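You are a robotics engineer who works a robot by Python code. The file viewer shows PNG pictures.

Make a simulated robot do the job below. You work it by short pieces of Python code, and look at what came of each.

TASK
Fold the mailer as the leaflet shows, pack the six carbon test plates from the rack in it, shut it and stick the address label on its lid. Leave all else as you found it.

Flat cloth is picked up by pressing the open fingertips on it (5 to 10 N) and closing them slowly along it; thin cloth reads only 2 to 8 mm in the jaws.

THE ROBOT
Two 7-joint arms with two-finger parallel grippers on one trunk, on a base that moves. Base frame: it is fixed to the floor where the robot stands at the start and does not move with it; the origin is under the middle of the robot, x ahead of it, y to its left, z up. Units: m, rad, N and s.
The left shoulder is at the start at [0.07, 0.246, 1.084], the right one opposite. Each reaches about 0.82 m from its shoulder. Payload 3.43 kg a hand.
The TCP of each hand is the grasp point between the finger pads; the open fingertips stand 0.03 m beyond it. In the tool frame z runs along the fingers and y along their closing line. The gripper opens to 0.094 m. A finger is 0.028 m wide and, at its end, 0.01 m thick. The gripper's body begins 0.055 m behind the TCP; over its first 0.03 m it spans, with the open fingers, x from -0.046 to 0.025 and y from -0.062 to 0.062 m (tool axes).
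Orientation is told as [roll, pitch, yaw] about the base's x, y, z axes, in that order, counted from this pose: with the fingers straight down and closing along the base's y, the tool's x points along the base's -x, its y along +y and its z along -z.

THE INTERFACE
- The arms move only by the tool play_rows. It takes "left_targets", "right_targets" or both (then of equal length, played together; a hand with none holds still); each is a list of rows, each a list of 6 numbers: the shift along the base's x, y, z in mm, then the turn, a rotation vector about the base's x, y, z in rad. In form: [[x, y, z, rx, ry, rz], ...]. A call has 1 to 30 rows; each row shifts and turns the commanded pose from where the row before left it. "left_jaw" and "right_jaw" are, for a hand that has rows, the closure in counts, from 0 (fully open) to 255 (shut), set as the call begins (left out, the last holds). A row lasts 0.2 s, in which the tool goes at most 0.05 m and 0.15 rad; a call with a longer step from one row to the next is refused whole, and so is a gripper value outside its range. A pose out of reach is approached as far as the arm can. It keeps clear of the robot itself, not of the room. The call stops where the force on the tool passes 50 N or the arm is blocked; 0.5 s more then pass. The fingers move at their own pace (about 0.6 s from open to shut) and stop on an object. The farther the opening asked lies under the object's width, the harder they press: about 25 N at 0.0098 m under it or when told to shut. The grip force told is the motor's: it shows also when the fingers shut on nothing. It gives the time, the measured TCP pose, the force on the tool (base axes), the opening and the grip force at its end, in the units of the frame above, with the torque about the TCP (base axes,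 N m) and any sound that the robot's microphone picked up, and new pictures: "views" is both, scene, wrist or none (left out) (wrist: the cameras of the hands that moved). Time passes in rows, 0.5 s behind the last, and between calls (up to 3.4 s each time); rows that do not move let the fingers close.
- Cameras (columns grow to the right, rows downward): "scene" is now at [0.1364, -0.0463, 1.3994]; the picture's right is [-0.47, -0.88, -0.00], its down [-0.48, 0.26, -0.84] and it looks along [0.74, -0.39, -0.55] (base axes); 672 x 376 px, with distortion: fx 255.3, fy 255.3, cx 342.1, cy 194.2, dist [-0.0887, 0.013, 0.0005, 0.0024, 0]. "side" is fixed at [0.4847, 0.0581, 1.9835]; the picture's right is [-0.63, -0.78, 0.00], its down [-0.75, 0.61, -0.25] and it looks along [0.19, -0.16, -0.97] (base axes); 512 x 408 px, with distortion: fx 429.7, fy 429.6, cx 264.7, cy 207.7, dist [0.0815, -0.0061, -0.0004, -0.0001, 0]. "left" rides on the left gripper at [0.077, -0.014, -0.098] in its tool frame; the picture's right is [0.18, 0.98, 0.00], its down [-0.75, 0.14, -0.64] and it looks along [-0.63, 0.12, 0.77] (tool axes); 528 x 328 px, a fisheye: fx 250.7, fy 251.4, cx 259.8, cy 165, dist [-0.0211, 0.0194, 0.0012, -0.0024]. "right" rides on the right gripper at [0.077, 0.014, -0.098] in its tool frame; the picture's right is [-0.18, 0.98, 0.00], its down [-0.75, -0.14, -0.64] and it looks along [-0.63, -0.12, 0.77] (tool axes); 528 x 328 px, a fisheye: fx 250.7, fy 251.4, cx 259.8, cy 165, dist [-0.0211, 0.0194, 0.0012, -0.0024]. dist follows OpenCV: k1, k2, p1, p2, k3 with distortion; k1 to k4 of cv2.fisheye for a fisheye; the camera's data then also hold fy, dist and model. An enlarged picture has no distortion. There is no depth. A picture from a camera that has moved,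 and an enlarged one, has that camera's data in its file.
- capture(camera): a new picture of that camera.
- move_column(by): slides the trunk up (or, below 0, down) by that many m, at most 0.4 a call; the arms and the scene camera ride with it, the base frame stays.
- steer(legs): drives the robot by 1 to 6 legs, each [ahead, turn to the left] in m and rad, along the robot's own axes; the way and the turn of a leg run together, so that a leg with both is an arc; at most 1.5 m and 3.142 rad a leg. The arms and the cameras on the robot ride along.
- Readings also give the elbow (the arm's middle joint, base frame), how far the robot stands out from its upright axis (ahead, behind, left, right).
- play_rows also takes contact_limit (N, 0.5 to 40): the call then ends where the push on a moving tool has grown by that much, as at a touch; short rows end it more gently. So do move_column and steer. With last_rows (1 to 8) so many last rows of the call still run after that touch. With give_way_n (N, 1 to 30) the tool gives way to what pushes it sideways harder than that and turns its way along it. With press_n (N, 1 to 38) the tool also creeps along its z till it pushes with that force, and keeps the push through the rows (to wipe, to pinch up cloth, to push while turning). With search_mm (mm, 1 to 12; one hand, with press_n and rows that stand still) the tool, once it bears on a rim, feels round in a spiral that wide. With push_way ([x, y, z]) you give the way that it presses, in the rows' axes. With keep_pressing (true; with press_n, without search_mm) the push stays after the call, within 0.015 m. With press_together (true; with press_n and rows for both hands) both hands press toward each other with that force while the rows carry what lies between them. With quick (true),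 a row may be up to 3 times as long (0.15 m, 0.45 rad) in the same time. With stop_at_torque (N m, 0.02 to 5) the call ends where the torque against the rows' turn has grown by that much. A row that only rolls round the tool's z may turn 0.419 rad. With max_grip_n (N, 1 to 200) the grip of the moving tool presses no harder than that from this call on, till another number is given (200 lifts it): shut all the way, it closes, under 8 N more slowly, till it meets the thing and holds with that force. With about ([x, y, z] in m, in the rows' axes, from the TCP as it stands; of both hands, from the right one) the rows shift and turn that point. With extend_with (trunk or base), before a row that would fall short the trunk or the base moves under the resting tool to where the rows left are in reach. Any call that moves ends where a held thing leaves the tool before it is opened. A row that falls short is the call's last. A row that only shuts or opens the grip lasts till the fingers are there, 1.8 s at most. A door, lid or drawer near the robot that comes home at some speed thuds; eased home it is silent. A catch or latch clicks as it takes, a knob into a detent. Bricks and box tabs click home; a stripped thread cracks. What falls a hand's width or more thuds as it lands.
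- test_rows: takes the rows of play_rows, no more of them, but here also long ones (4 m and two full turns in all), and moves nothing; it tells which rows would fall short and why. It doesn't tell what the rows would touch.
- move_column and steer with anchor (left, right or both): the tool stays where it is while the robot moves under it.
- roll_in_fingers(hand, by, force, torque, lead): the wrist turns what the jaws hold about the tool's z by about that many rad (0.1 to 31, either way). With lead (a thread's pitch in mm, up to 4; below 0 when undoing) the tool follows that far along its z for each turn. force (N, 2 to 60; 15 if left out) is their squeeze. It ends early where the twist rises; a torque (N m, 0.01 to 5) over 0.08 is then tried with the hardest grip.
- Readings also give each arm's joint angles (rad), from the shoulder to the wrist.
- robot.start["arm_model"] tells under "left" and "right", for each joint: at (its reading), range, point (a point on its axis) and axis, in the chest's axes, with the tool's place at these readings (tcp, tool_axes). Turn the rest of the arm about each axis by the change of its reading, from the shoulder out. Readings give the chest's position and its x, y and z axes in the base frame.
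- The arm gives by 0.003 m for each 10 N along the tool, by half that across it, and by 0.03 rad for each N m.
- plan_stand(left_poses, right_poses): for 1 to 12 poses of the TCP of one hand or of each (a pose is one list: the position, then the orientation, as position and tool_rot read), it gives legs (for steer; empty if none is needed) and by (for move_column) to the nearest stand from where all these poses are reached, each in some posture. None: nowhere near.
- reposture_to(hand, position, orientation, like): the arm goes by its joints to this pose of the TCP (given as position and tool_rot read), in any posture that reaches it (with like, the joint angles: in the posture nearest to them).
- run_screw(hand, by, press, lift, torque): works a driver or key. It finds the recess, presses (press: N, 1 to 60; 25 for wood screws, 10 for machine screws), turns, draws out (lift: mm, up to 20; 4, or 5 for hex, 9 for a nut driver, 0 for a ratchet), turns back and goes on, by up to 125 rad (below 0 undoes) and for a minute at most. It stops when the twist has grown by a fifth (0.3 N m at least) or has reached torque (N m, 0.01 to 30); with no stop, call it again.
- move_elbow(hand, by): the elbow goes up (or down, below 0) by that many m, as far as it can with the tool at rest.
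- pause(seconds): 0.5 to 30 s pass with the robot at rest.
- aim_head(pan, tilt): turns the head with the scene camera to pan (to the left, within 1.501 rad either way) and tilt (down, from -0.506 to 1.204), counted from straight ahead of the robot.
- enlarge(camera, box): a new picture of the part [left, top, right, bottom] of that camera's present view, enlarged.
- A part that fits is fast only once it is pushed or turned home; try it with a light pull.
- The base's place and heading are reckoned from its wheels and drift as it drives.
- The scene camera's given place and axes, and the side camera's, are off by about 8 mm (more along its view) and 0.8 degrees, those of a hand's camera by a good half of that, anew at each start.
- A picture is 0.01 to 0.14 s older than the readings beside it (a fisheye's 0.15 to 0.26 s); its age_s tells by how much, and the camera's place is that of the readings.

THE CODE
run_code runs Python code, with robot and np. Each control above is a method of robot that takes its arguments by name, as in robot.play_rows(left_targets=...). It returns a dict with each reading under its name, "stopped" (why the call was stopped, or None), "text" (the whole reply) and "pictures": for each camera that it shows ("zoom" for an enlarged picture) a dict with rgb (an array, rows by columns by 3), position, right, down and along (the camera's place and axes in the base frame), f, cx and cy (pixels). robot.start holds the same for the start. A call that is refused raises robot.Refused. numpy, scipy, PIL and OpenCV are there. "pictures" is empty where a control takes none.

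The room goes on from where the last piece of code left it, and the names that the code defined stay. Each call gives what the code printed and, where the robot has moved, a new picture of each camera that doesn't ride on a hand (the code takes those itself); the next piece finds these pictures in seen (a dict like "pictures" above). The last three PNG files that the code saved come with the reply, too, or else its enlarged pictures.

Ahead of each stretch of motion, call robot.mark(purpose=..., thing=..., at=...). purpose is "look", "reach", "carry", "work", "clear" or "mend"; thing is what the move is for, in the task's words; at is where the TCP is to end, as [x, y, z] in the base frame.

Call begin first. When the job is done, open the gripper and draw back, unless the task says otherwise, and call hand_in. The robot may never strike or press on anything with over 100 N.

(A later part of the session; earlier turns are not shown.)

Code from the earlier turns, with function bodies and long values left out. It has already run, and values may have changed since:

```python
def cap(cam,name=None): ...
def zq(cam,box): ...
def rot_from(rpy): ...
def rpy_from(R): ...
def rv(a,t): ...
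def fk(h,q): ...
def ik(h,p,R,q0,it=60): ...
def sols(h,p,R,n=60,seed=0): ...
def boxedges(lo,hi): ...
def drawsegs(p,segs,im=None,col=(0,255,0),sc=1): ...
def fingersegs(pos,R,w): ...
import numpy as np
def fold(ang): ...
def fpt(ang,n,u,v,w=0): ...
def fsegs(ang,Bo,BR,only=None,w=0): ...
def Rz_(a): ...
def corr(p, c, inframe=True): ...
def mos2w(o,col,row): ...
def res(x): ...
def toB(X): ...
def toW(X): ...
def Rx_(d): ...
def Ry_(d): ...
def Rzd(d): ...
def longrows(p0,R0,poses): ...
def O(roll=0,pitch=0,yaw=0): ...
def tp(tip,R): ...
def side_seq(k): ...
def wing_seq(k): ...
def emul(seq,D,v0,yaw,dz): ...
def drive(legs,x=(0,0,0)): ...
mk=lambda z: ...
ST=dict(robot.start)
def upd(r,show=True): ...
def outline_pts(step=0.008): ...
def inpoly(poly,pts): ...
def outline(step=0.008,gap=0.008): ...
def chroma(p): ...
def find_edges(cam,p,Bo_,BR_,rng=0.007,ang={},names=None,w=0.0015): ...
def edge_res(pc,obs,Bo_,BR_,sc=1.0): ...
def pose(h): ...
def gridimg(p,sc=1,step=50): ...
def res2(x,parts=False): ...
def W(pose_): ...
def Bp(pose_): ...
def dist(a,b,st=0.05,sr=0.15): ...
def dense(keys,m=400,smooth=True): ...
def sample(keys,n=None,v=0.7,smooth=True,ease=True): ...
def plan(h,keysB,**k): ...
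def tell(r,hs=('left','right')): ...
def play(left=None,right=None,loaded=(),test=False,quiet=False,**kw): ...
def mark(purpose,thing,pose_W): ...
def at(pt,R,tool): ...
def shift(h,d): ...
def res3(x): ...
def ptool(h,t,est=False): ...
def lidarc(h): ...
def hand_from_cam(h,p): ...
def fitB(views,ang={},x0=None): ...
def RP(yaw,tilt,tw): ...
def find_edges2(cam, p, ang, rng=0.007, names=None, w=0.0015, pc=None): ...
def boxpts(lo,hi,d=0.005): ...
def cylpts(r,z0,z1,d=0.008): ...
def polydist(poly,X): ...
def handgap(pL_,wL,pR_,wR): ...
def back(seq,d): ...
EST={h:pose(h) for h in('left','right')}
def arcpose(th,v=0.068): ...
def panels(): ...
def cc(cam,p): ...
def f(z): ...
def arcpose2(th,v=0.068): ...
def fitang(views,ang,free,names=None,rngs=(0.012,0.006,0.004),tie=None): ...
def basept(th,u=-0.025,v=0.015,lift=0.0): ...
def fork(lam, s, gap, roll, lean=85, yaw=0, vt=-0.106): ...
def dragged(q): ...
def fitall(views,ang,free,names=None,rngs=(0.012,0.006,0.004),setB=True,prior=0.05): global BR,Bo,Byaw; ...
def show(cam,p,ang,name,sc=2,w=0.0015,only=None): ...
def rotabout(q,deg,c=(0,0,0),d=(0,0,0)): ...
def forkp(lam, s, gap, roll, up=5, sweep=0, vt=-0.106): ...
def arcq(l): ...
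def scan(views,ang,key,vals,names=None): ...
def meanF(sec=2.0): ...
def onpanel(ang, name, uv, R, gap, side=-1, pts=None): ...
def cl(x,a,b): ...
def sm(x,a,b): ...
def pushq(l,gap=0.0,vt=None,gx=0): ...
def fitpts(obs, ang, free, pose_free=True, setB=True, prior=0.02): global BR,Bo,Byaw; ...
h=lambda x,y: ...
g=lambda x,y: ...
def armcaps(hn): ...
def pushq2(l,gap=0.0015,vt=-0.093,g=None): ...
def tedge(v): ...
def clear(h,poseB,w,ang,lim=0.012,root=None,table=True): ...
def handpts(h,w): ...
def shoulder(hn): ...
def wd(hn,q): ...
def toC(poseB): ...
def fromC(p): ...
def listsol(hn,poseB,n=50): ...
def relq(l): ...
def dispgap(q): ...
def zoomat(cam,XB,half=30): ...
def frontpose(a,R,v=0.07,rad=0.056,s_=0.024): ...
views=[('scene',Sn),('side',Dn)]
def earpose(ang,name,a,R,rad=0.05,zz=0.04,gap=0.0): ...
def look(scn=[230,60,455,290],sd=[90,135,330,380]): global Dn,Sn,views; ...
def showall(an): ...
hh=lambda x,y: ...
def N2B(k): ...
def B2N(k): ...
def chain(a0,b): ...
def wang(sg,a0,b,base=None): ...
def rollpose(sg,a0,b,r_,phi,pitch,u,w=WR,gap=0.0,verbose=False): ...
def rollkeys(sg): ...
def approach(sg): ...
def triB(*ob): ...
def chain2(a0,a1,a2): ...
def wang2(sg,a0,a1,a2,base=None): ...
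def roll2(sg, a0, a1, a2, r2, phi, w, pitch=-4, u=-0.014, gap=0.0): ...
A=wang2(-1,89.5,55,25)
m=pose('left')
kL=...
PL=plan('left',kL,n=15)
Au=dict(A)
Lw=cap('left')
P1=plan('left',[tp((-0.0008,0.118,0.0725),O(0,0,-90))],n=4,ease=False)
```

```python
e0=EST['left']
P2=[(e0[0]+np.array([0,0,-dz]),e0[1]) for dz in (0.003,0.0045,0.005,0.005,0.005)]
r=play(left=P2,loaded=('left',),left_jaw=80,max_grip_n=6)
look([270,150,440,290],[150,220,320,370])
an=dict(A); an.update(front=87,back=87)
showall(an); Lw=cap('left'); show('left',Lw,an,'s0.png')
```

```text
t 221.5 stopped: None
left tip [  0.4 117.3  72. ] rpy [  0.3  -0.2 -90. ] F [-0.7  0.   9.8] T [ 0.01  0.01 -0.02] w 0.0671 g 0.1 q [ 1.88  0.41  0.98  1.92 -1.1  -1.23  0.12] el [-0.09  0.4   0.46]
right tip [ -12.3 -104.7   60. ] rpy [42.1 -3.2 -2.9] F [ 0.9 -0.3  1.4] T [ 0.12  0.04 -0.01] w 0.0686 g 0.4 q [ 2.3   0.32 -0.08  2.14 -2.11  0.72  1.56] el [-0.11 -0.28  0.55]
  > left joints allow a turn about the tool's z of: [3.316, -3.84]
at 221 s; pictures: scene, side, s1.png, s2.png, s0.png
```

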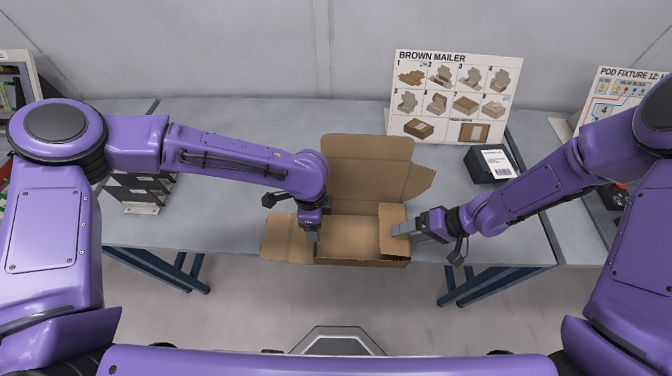

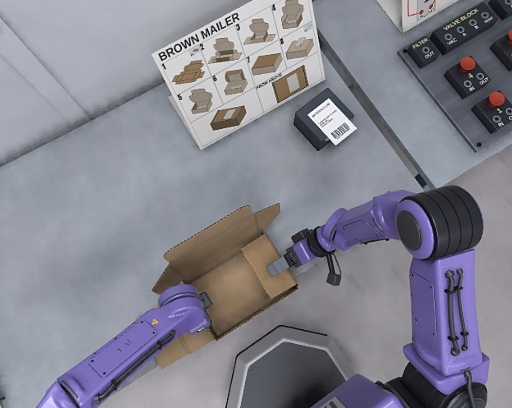

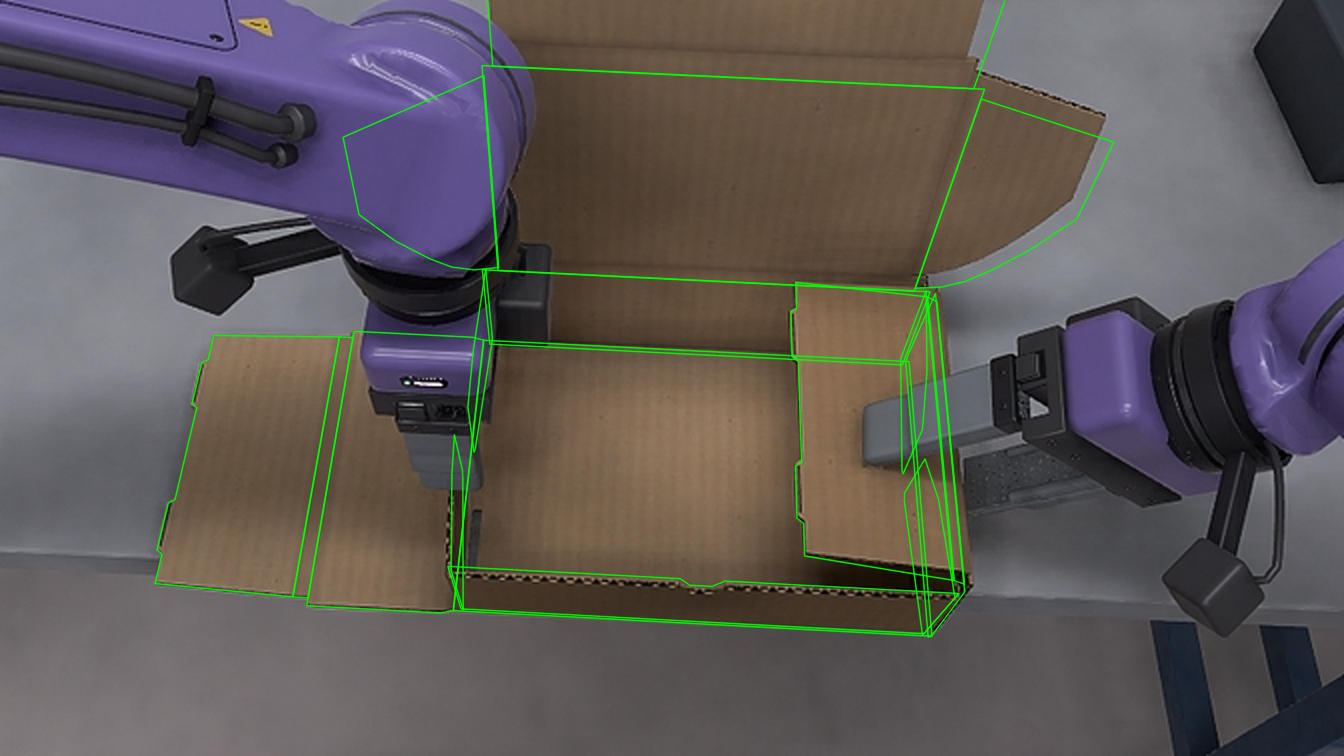

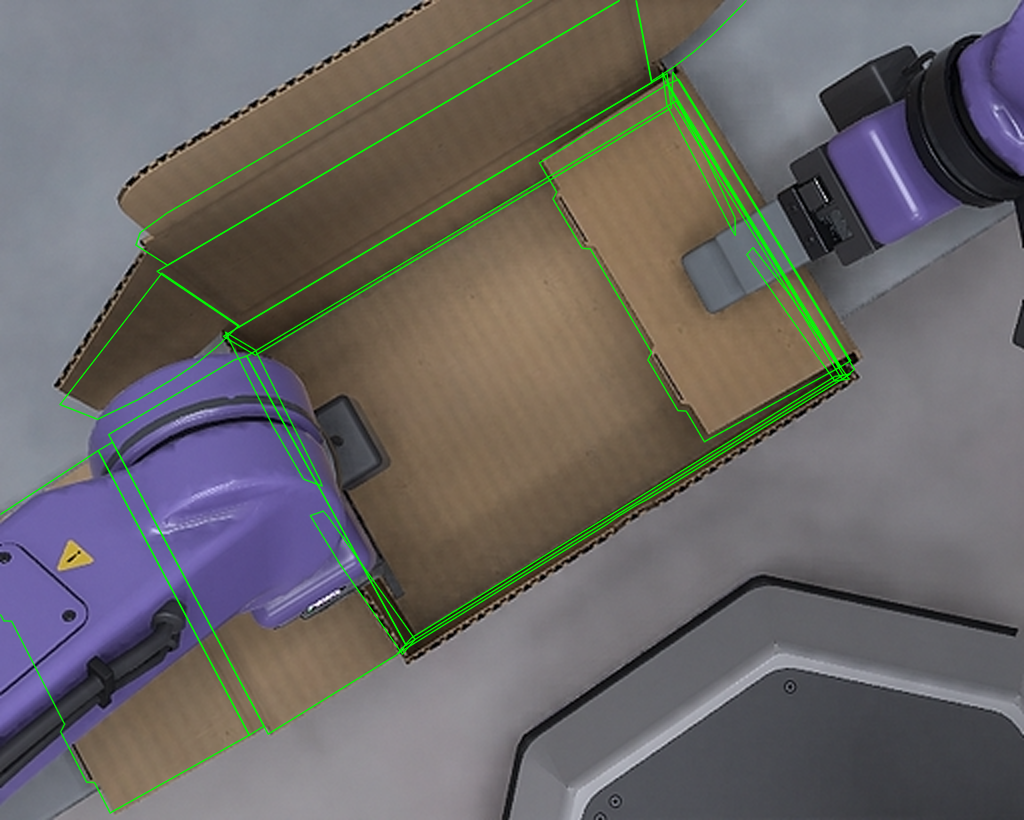

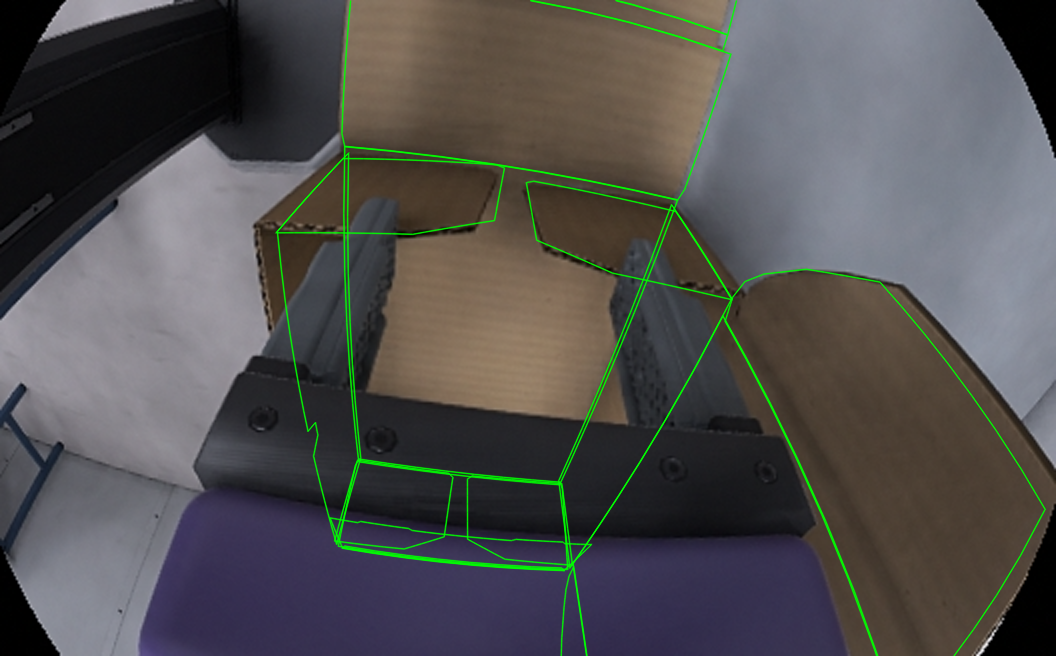

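```python
r=play(left=[EST['left']]*4,loaded=('left',),left_jaw=101)
look([270,150,440,290],[150,220,320,370])
an=dict(A); an.update(front=88,back=88)
showall(an); Lw=cap('left'); show('left',Lw,an,'s0.png')
```

```text
t 222.6 stopped: None
left tip [ -0.3 116.   69.5] rpy [  0.2  -0.1 -89.7] F [0.6 0.7 3.6] T [ 0.    0.04 -0.06] w 0.056 g 0.1 q [ 1.88  0.41  0.98  1.92 -1.1  -1.23  0.13] el [-0.09  0.39  0.45]
right tip [ -12.2 -104.7   60. ] rpy [41.9 -3.  -2.9] F [-1.1  0.2  1.7] T [ 0.09 -0.01  0.05] w 0.0685 g 0.1 q [ 2.31  0.32 -0.08  2.14 -2.11  0.72  1.56] el [-0.11 -0.28  0.55]
  > left joints allow a turn about the tool's z of: [3.316, -3.84]
at 223 s; pictures: scene, side, s1.png, s2.png, s0.png
```

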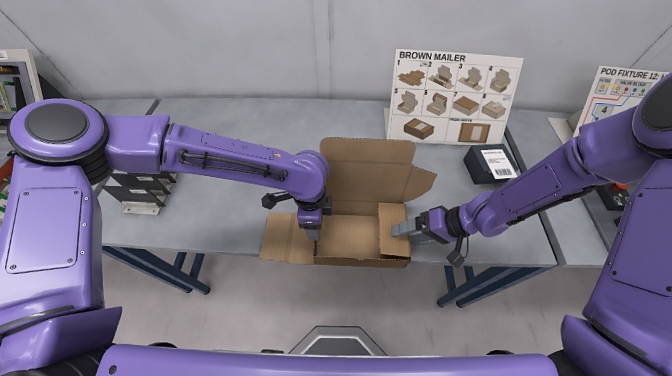

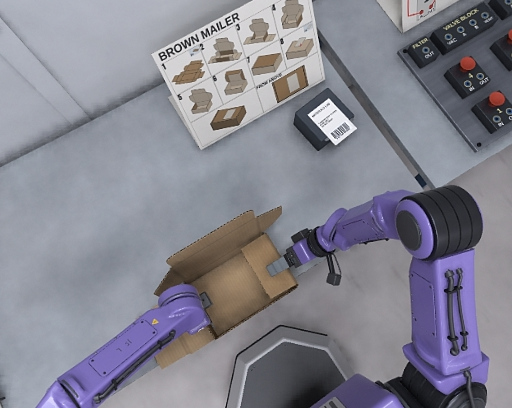

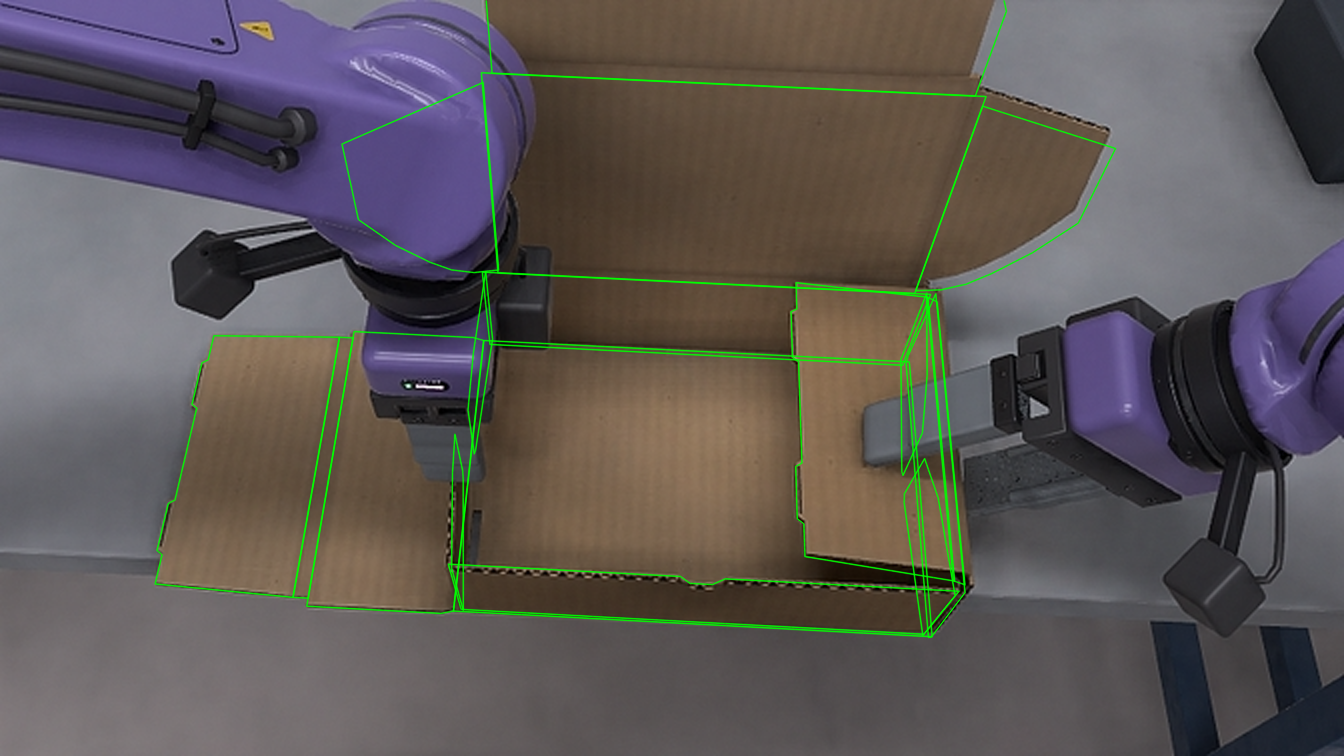

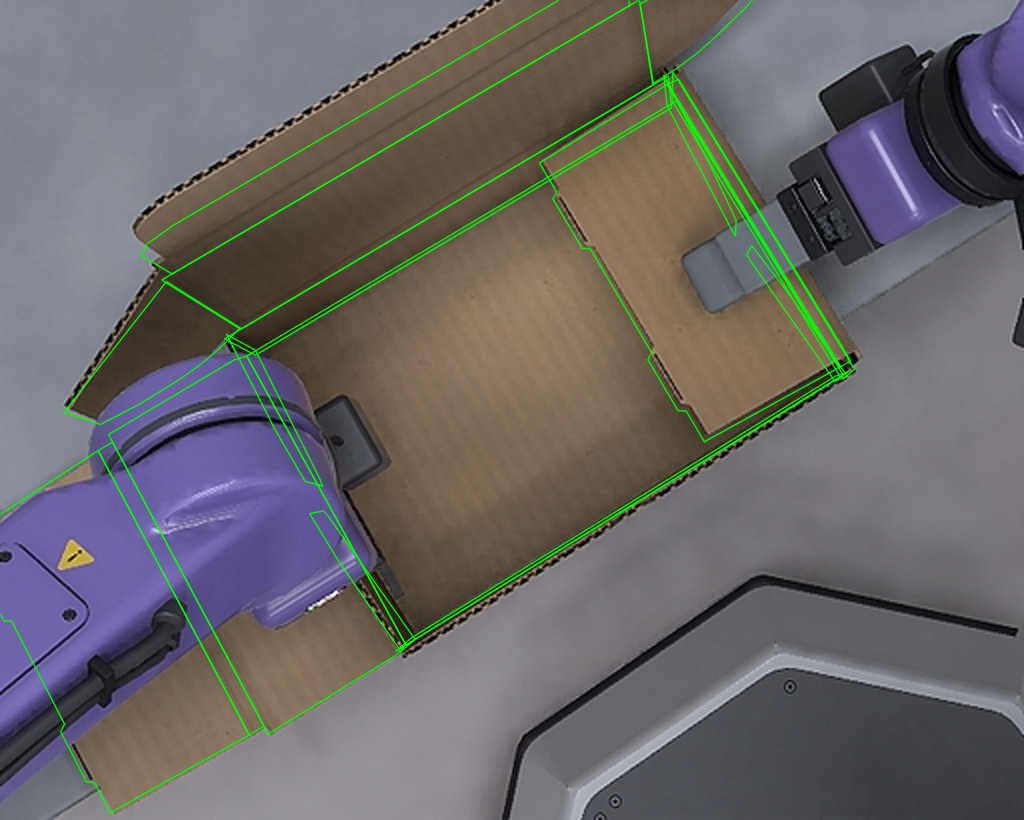

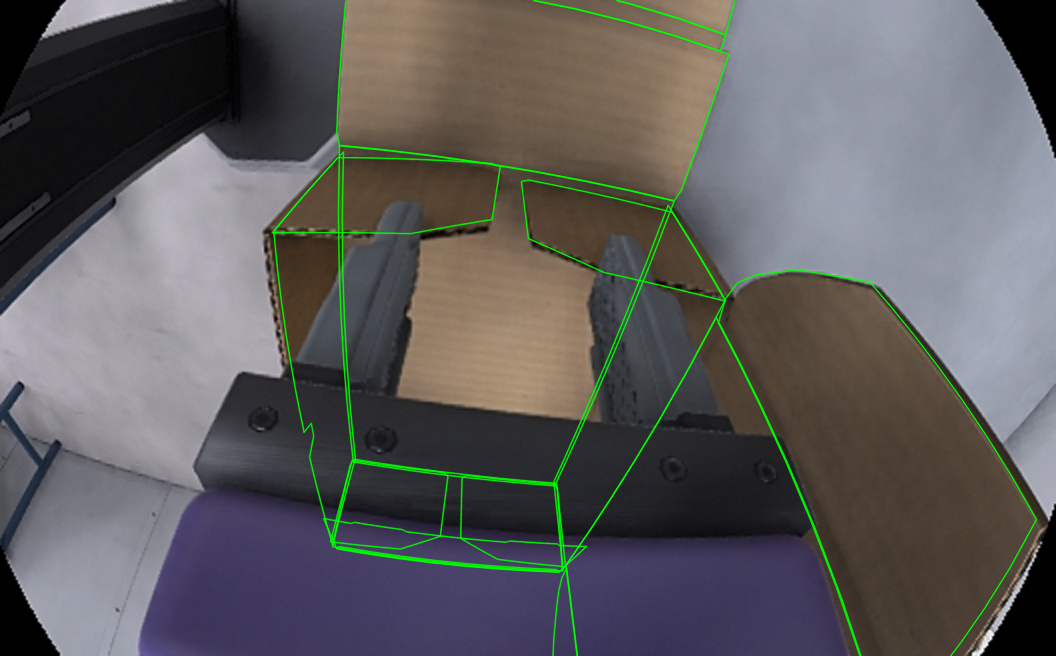

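```python
look([235,60,480,300],[110,135,350,390])
A.update(front=87,back=87,lid=-4,feL=87,beL=90)
A=wang2(-1,88.5,74,5)
A=fitall(views,A,['back','lid','dustL'],names=['inL','outL','tuck','dustL','dustR','outR','base','front'],rngs=(0.008,0.005,0.004),prior=0.02)
Zr=zq('right',[110,0,390,240]); show('right',Zr,A,'s0.png')
Zs=zq('scene',[365,195,425,275]); show('scene',Zs,A,'s1.png')
Zd=zq('side',[235,225,315,310]); show('side',Zd,A,'s2.png')
k=Bp(pose('right')); w_=ST['right_width']
for s_ in (1,-1):
    print([((k[0]+k[1]@np.array([x,s_*w_/2,0.03]))*1000).round(1) for x in (-0.014,0.014)])
print((Bp(EST['right'])[0]-k[0])*1000)
```

```text
moved mm [ 2.2 -0.5] deg 0.66 {'lid': -5.9, 'back': 89.2, 'beL': 90.0, 'beR': 94.0, 'tuck': 1.5, 'front': 87.0, 'feL': 87.0, 'feR': 94.0, 'dustL': 21.3, 'outL': 0.0, 'outR': 88.5, 'inL': 0.0, 'inR': 5.0, 'stripR': 74.0} [69, 34] med 0.26
[array([ -1.3, -79.5,  83.6]), array([-29.2, -77.7,  82.1])]
[array([  -2. , -130.5,   37.9]), array([ -29.9, -128.8,   36.4])]
[-1.7153 -1.0445  2.1465]
at 223 s; pictures: s0.png, s1.png, s2.png
```

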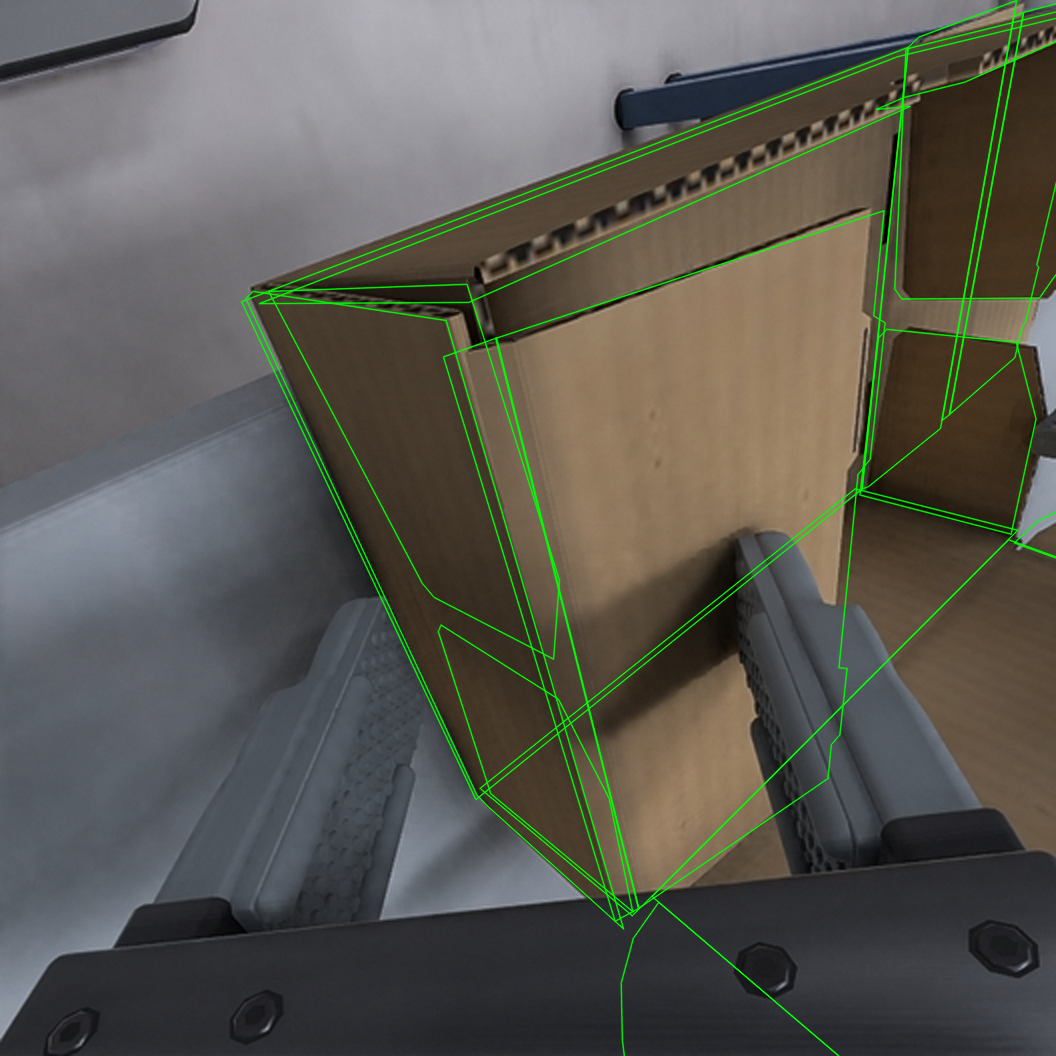

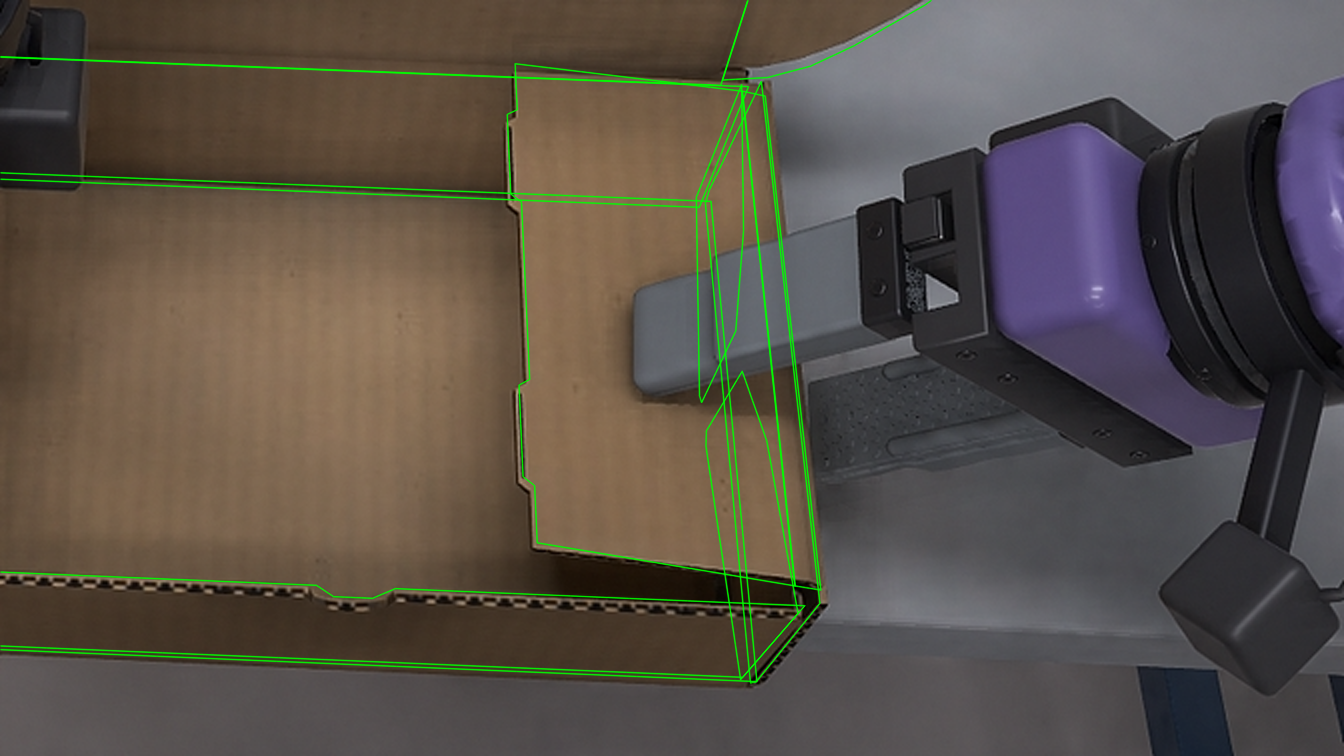

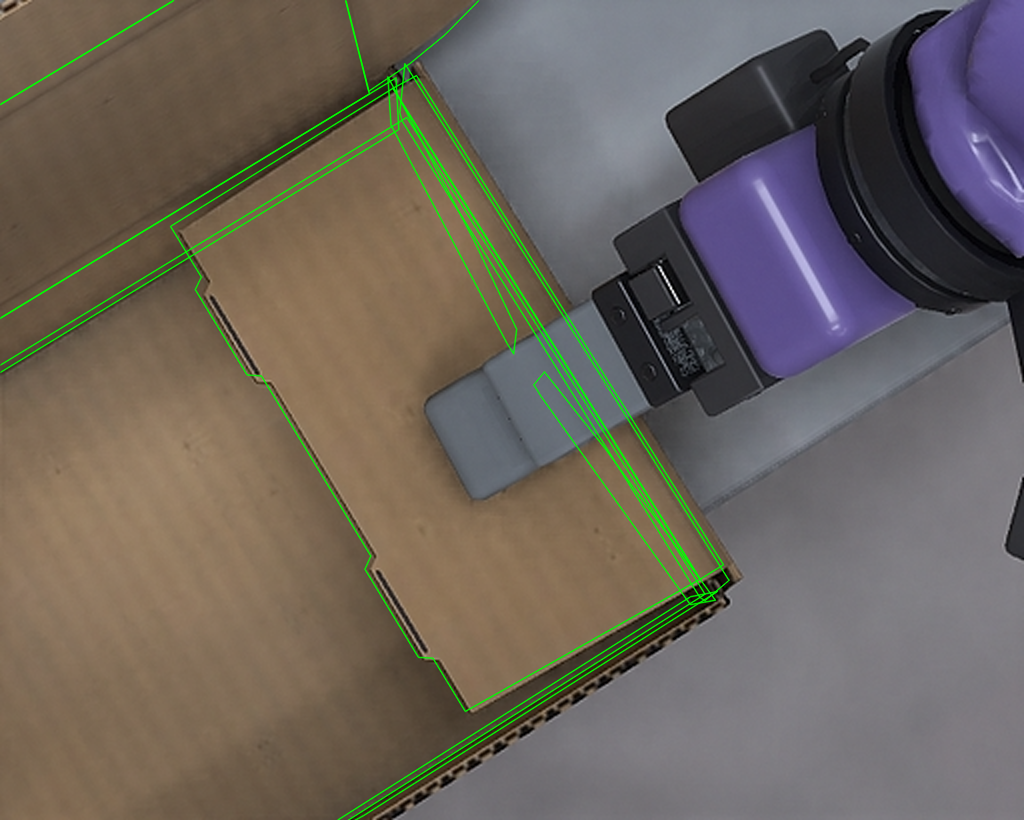

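```python
A.update(back=87,lid=-3,dustL=18,feR=90,beR=90)
EST['right']=pose('right')
cf=[((89,70,20,0.034,39),0.061),((89,76,29,0.0345,36),0.054),((89,80,42,0.036,32),0.05)]
kk=[roll2(-1,*c_,w_) for c_,w_ in cf]
for (c_,w_),k in zip(cf,kk): print(c_,((k[0]+0.03*k[1][:,2])*1000).round(0),clear('right',k,w_,wang2(-1,*c_[:3]),lim=0.02))
PM=plan('right',kk,n=7)
mark('work','right inner wall',PM[-1])
r=play(right=PM,loaded=('right',),right_jaw=118,max_grip_n=7,contact_limit=14)
an=wang2(-1,*cf[-1][0][:3])
Zr=zq('right',[110,0,390,240]); show('right',Zr,an,'s0.png')
Zs=zq('scene',[345,195,425,275]); show('scene',Zs,an,'s1.png')
Zd=zq('side',[235,225,315,310]); show('side',Zd,an,'s2.png')
```

```text
(89, 70, 20, 0.034, 39) [ -14. -102.   59.] {'f+:inR': 0.0, 'f-:feR': 9.1, 'f-:beR': 12.0, 'f-:outR': 4.8}
(89, 76, 29, 0.0345, 36) [ -14. -100.   53.] {'f+:inR': 0.0, 'f-:feR': 5.1, 'f-:beR': 8.6, 'f-:outR': 0.9}
(89, 80, 42, 0.036, 32) [ -14. -101.   44.] {'f+:stripR': 16.6, 'f+:inR': 0.0, 'f-:feR': 5.9, 'f-:beR': 8.9, 'f-:outR': 1.8}
t 225.1 stopped: None
left tip [ -1.2 116.4  69.5] rpy [  0.1  -0.3 -90.4] F [0.2 0.2 4.9] T [ 0.06  0.04 -0.02] w 0.056 g 0.1 q [ 1.88  0.41  0.98  1.92 -1.1  -1.23  0.13] el [-0.09  0.39  0.45]
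right tip [ -14.8 -101.1   44.6] rpy [32.1 -3.5 -2.5] F [0.2 0.1 3. ] T [ 0.15  0.04 -0.06] w 0.0507 g 0.5 q [ 2.31  0.18 -0.03  2.16 -1.97  0.56  1.62] el [-0.11 -0.24  0.56]
  > right joints allow a turn about the tool's z of: [1.571, -5.411]
at 225 s; pictures: scene, side, s0.png, s1.png, s2.png
```

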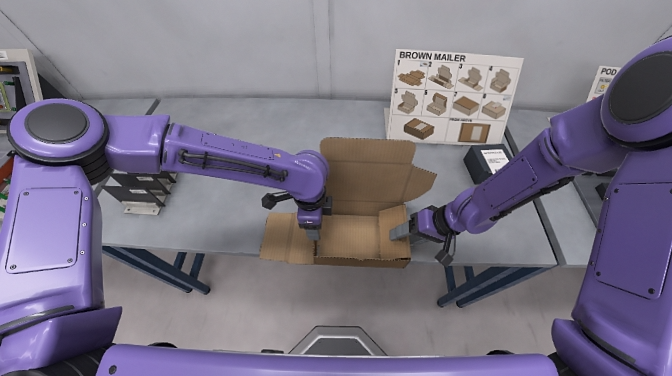

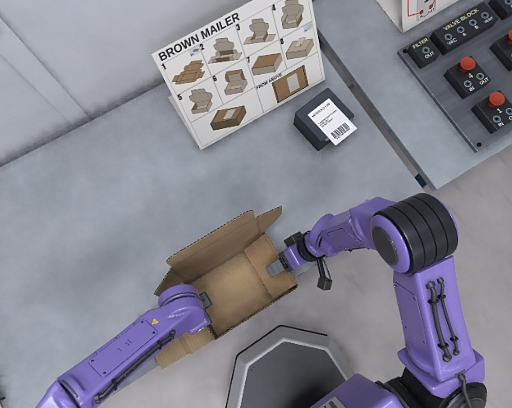

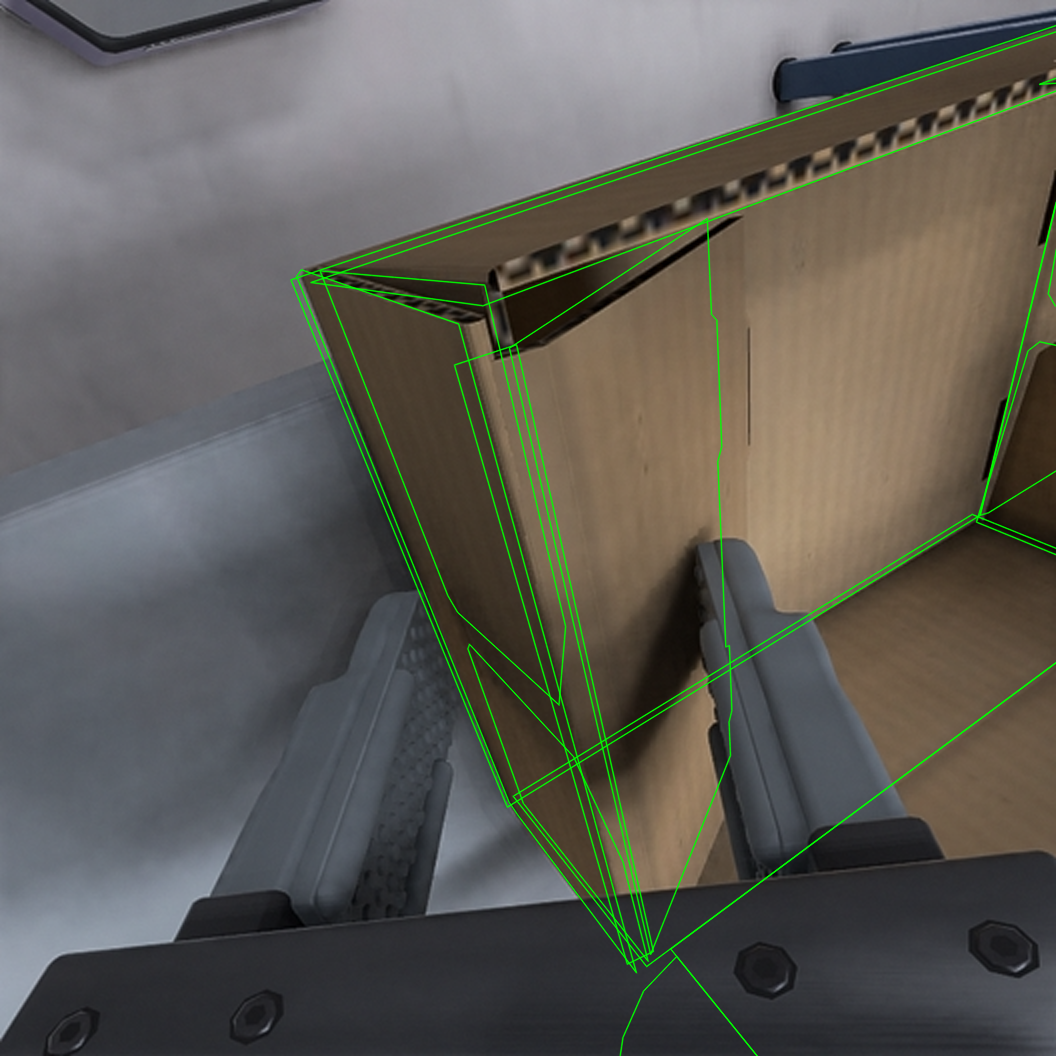

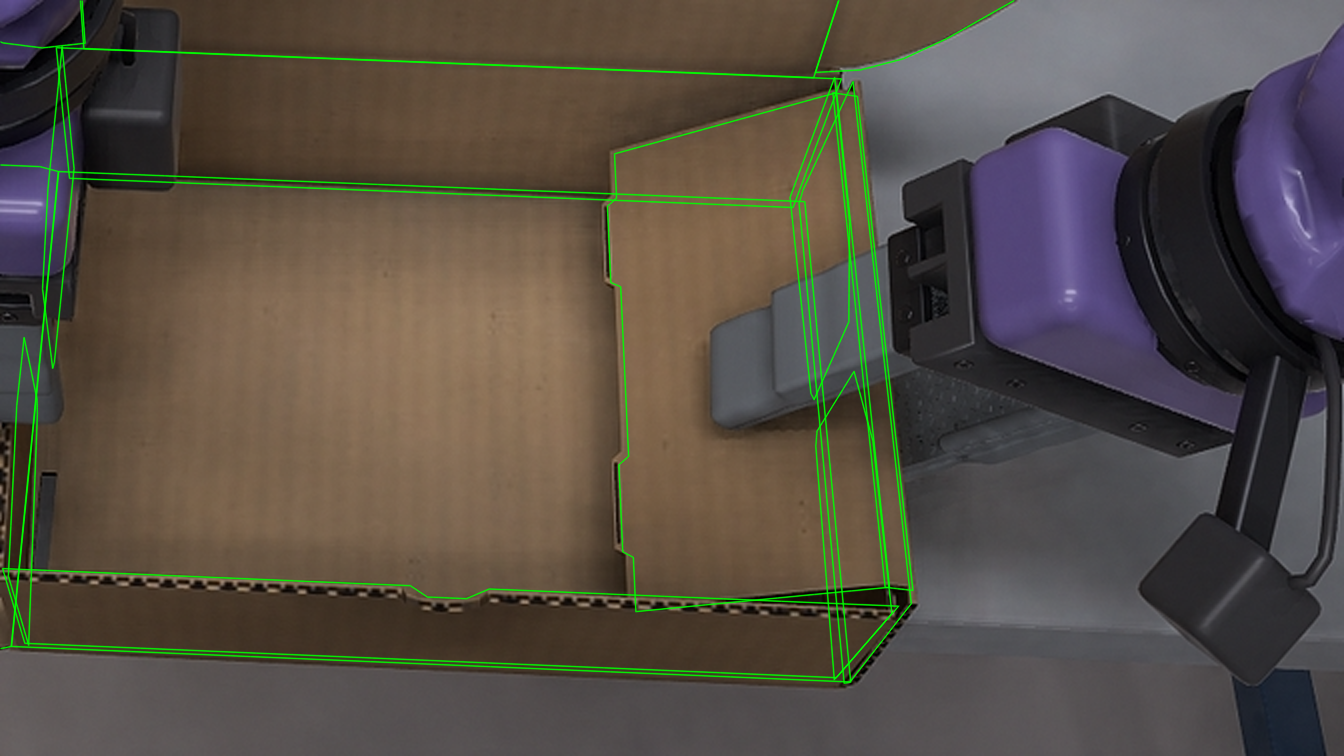

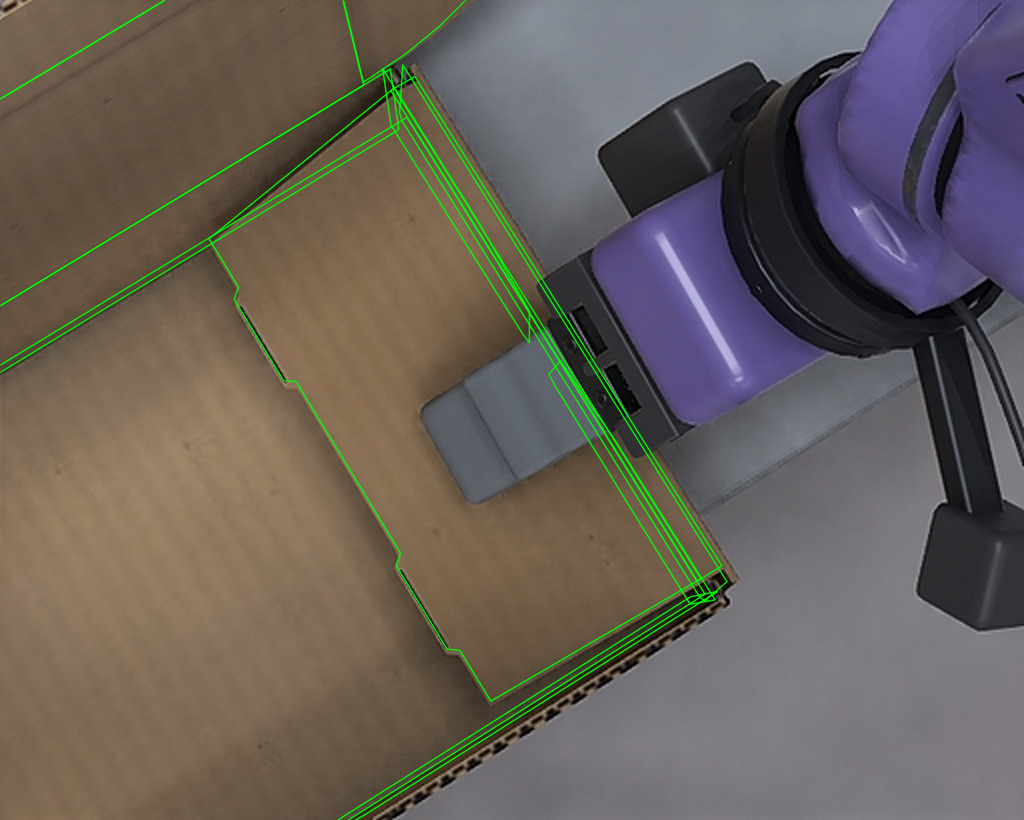

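```python
cf=[((89,83,54,0.037,23),0.040),((89.5,84,67,0.038,13),0.031)]
kk=[roll2(-1,*c_,w_) for c_,w_ in cf]
for (c_,w_),k in zip(cf,kk): print(c_,((k[0]+0.03*k[1][:,2])*1000).round(1),clear('right',k,w_,wang2(-1,*c_[:3]),lim=0.012))
PM=plan('right',kk,n=4,ease=False)
k3=[tp((-0.013,-0.1105,0.0365),O(5,-3,0)),tp((-0.012,-0.1148,0.0375),O(0,-2,0))]
mark('work','right inner wall',W(k3[-1]))
r=play(right=PM,loaded=('right',),right_jaw=169,max_grip_n=7)
if not r['stopped'] and abs(r['right_wrist_force'][2])<12:
    PM=plan('right',k3,n=3,ease=False)
    r=play(right=PM+[PM[-1]]*3,loaded=('right',),right_jaw=255,max_grip_n=7)
an=wang2(-1,90,90,90)
Zr=zq('right',[150,0,370,220]); show('right',Zr,an,'s0.png')
Zs=zq('scene',[345,195,425,275]); show('scene',Zs,an,'s1.png')
Zd=zq('side',[235,225,315,310]); show('side',Zd,an,'s2.png')
```

```text
(89, 83, 54, 0.037, 23) [ -14.  -103.4   40.7] {'f+:inR': 0.0, 'f-:feR': 5.2, 'f-:beR': 8.2, 'f-:outR': 1.1}
(89.5, 84, 67, 0.038, 13) [ -14.  -106.2   38. ] {'f+:stripR': 11.2, 'f+:inR': 0.2, 'f-:feR': 5.0, 'f-:beR': 7.9, 'f-:outR': 1.2, 'f-:stripR': 9.6}
t 226.6 stopped: None
left tip [ -1.1 119.1  69.9] rpy [  0.2  -0.2 -90.4] F [-1.1 -0.2  5.5] T [-0.01  0.05 -0.01] w 0.0564 g 0.1 q [ 1.88  0.41  0.98  1.92 -1.1  -1.23  0.13] el [-0.09  0.4   0.45]
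right tip [ -15.2 -107.2   37.3] rpy [13.3 -4.  -1. ] F [0.9 1.9 0.4] T [0.12 0.   0.01] w 0.0325 g 1.3 q [ 2.39 -0.17  0.03  2.19 -1.89  0.37  1.91] el [-0.13 -0.14  0.57]
  > right joints allow a turn about the tool's z of: [0.524, -5.76]
t 229.5 stopped: None
left tip [ -1.2 118.8  69.6] rpy [  0.1  -0.3 -90.4] F [0.4 0.6 4.2] T [-0.01  0.03 -0.04] w 0.0565 g 0.0 q [ 1.88  0.41  0.98  1.92 -1.1  -1.23  0.13] el [-0.09  0.4   0.45]
right tip [ -13.6 -116.    39.5] rpy [ 0.3 -2.3 -0.4] F [ 0.6 -0.1  0.2] T [ 0.13 -0.04 -0.03] w 0.0228 g 4.2 q [ 2.42 -0.28  0.11  2.15 -2.63  0.27  2.81] el [-0.14 -0.1   0.57]
  > right joints allow a turn about the tool's z of: [0.0, -5.934]
at 229 s; pictures: scene, side, s0.png, s1.png, s2.png
```

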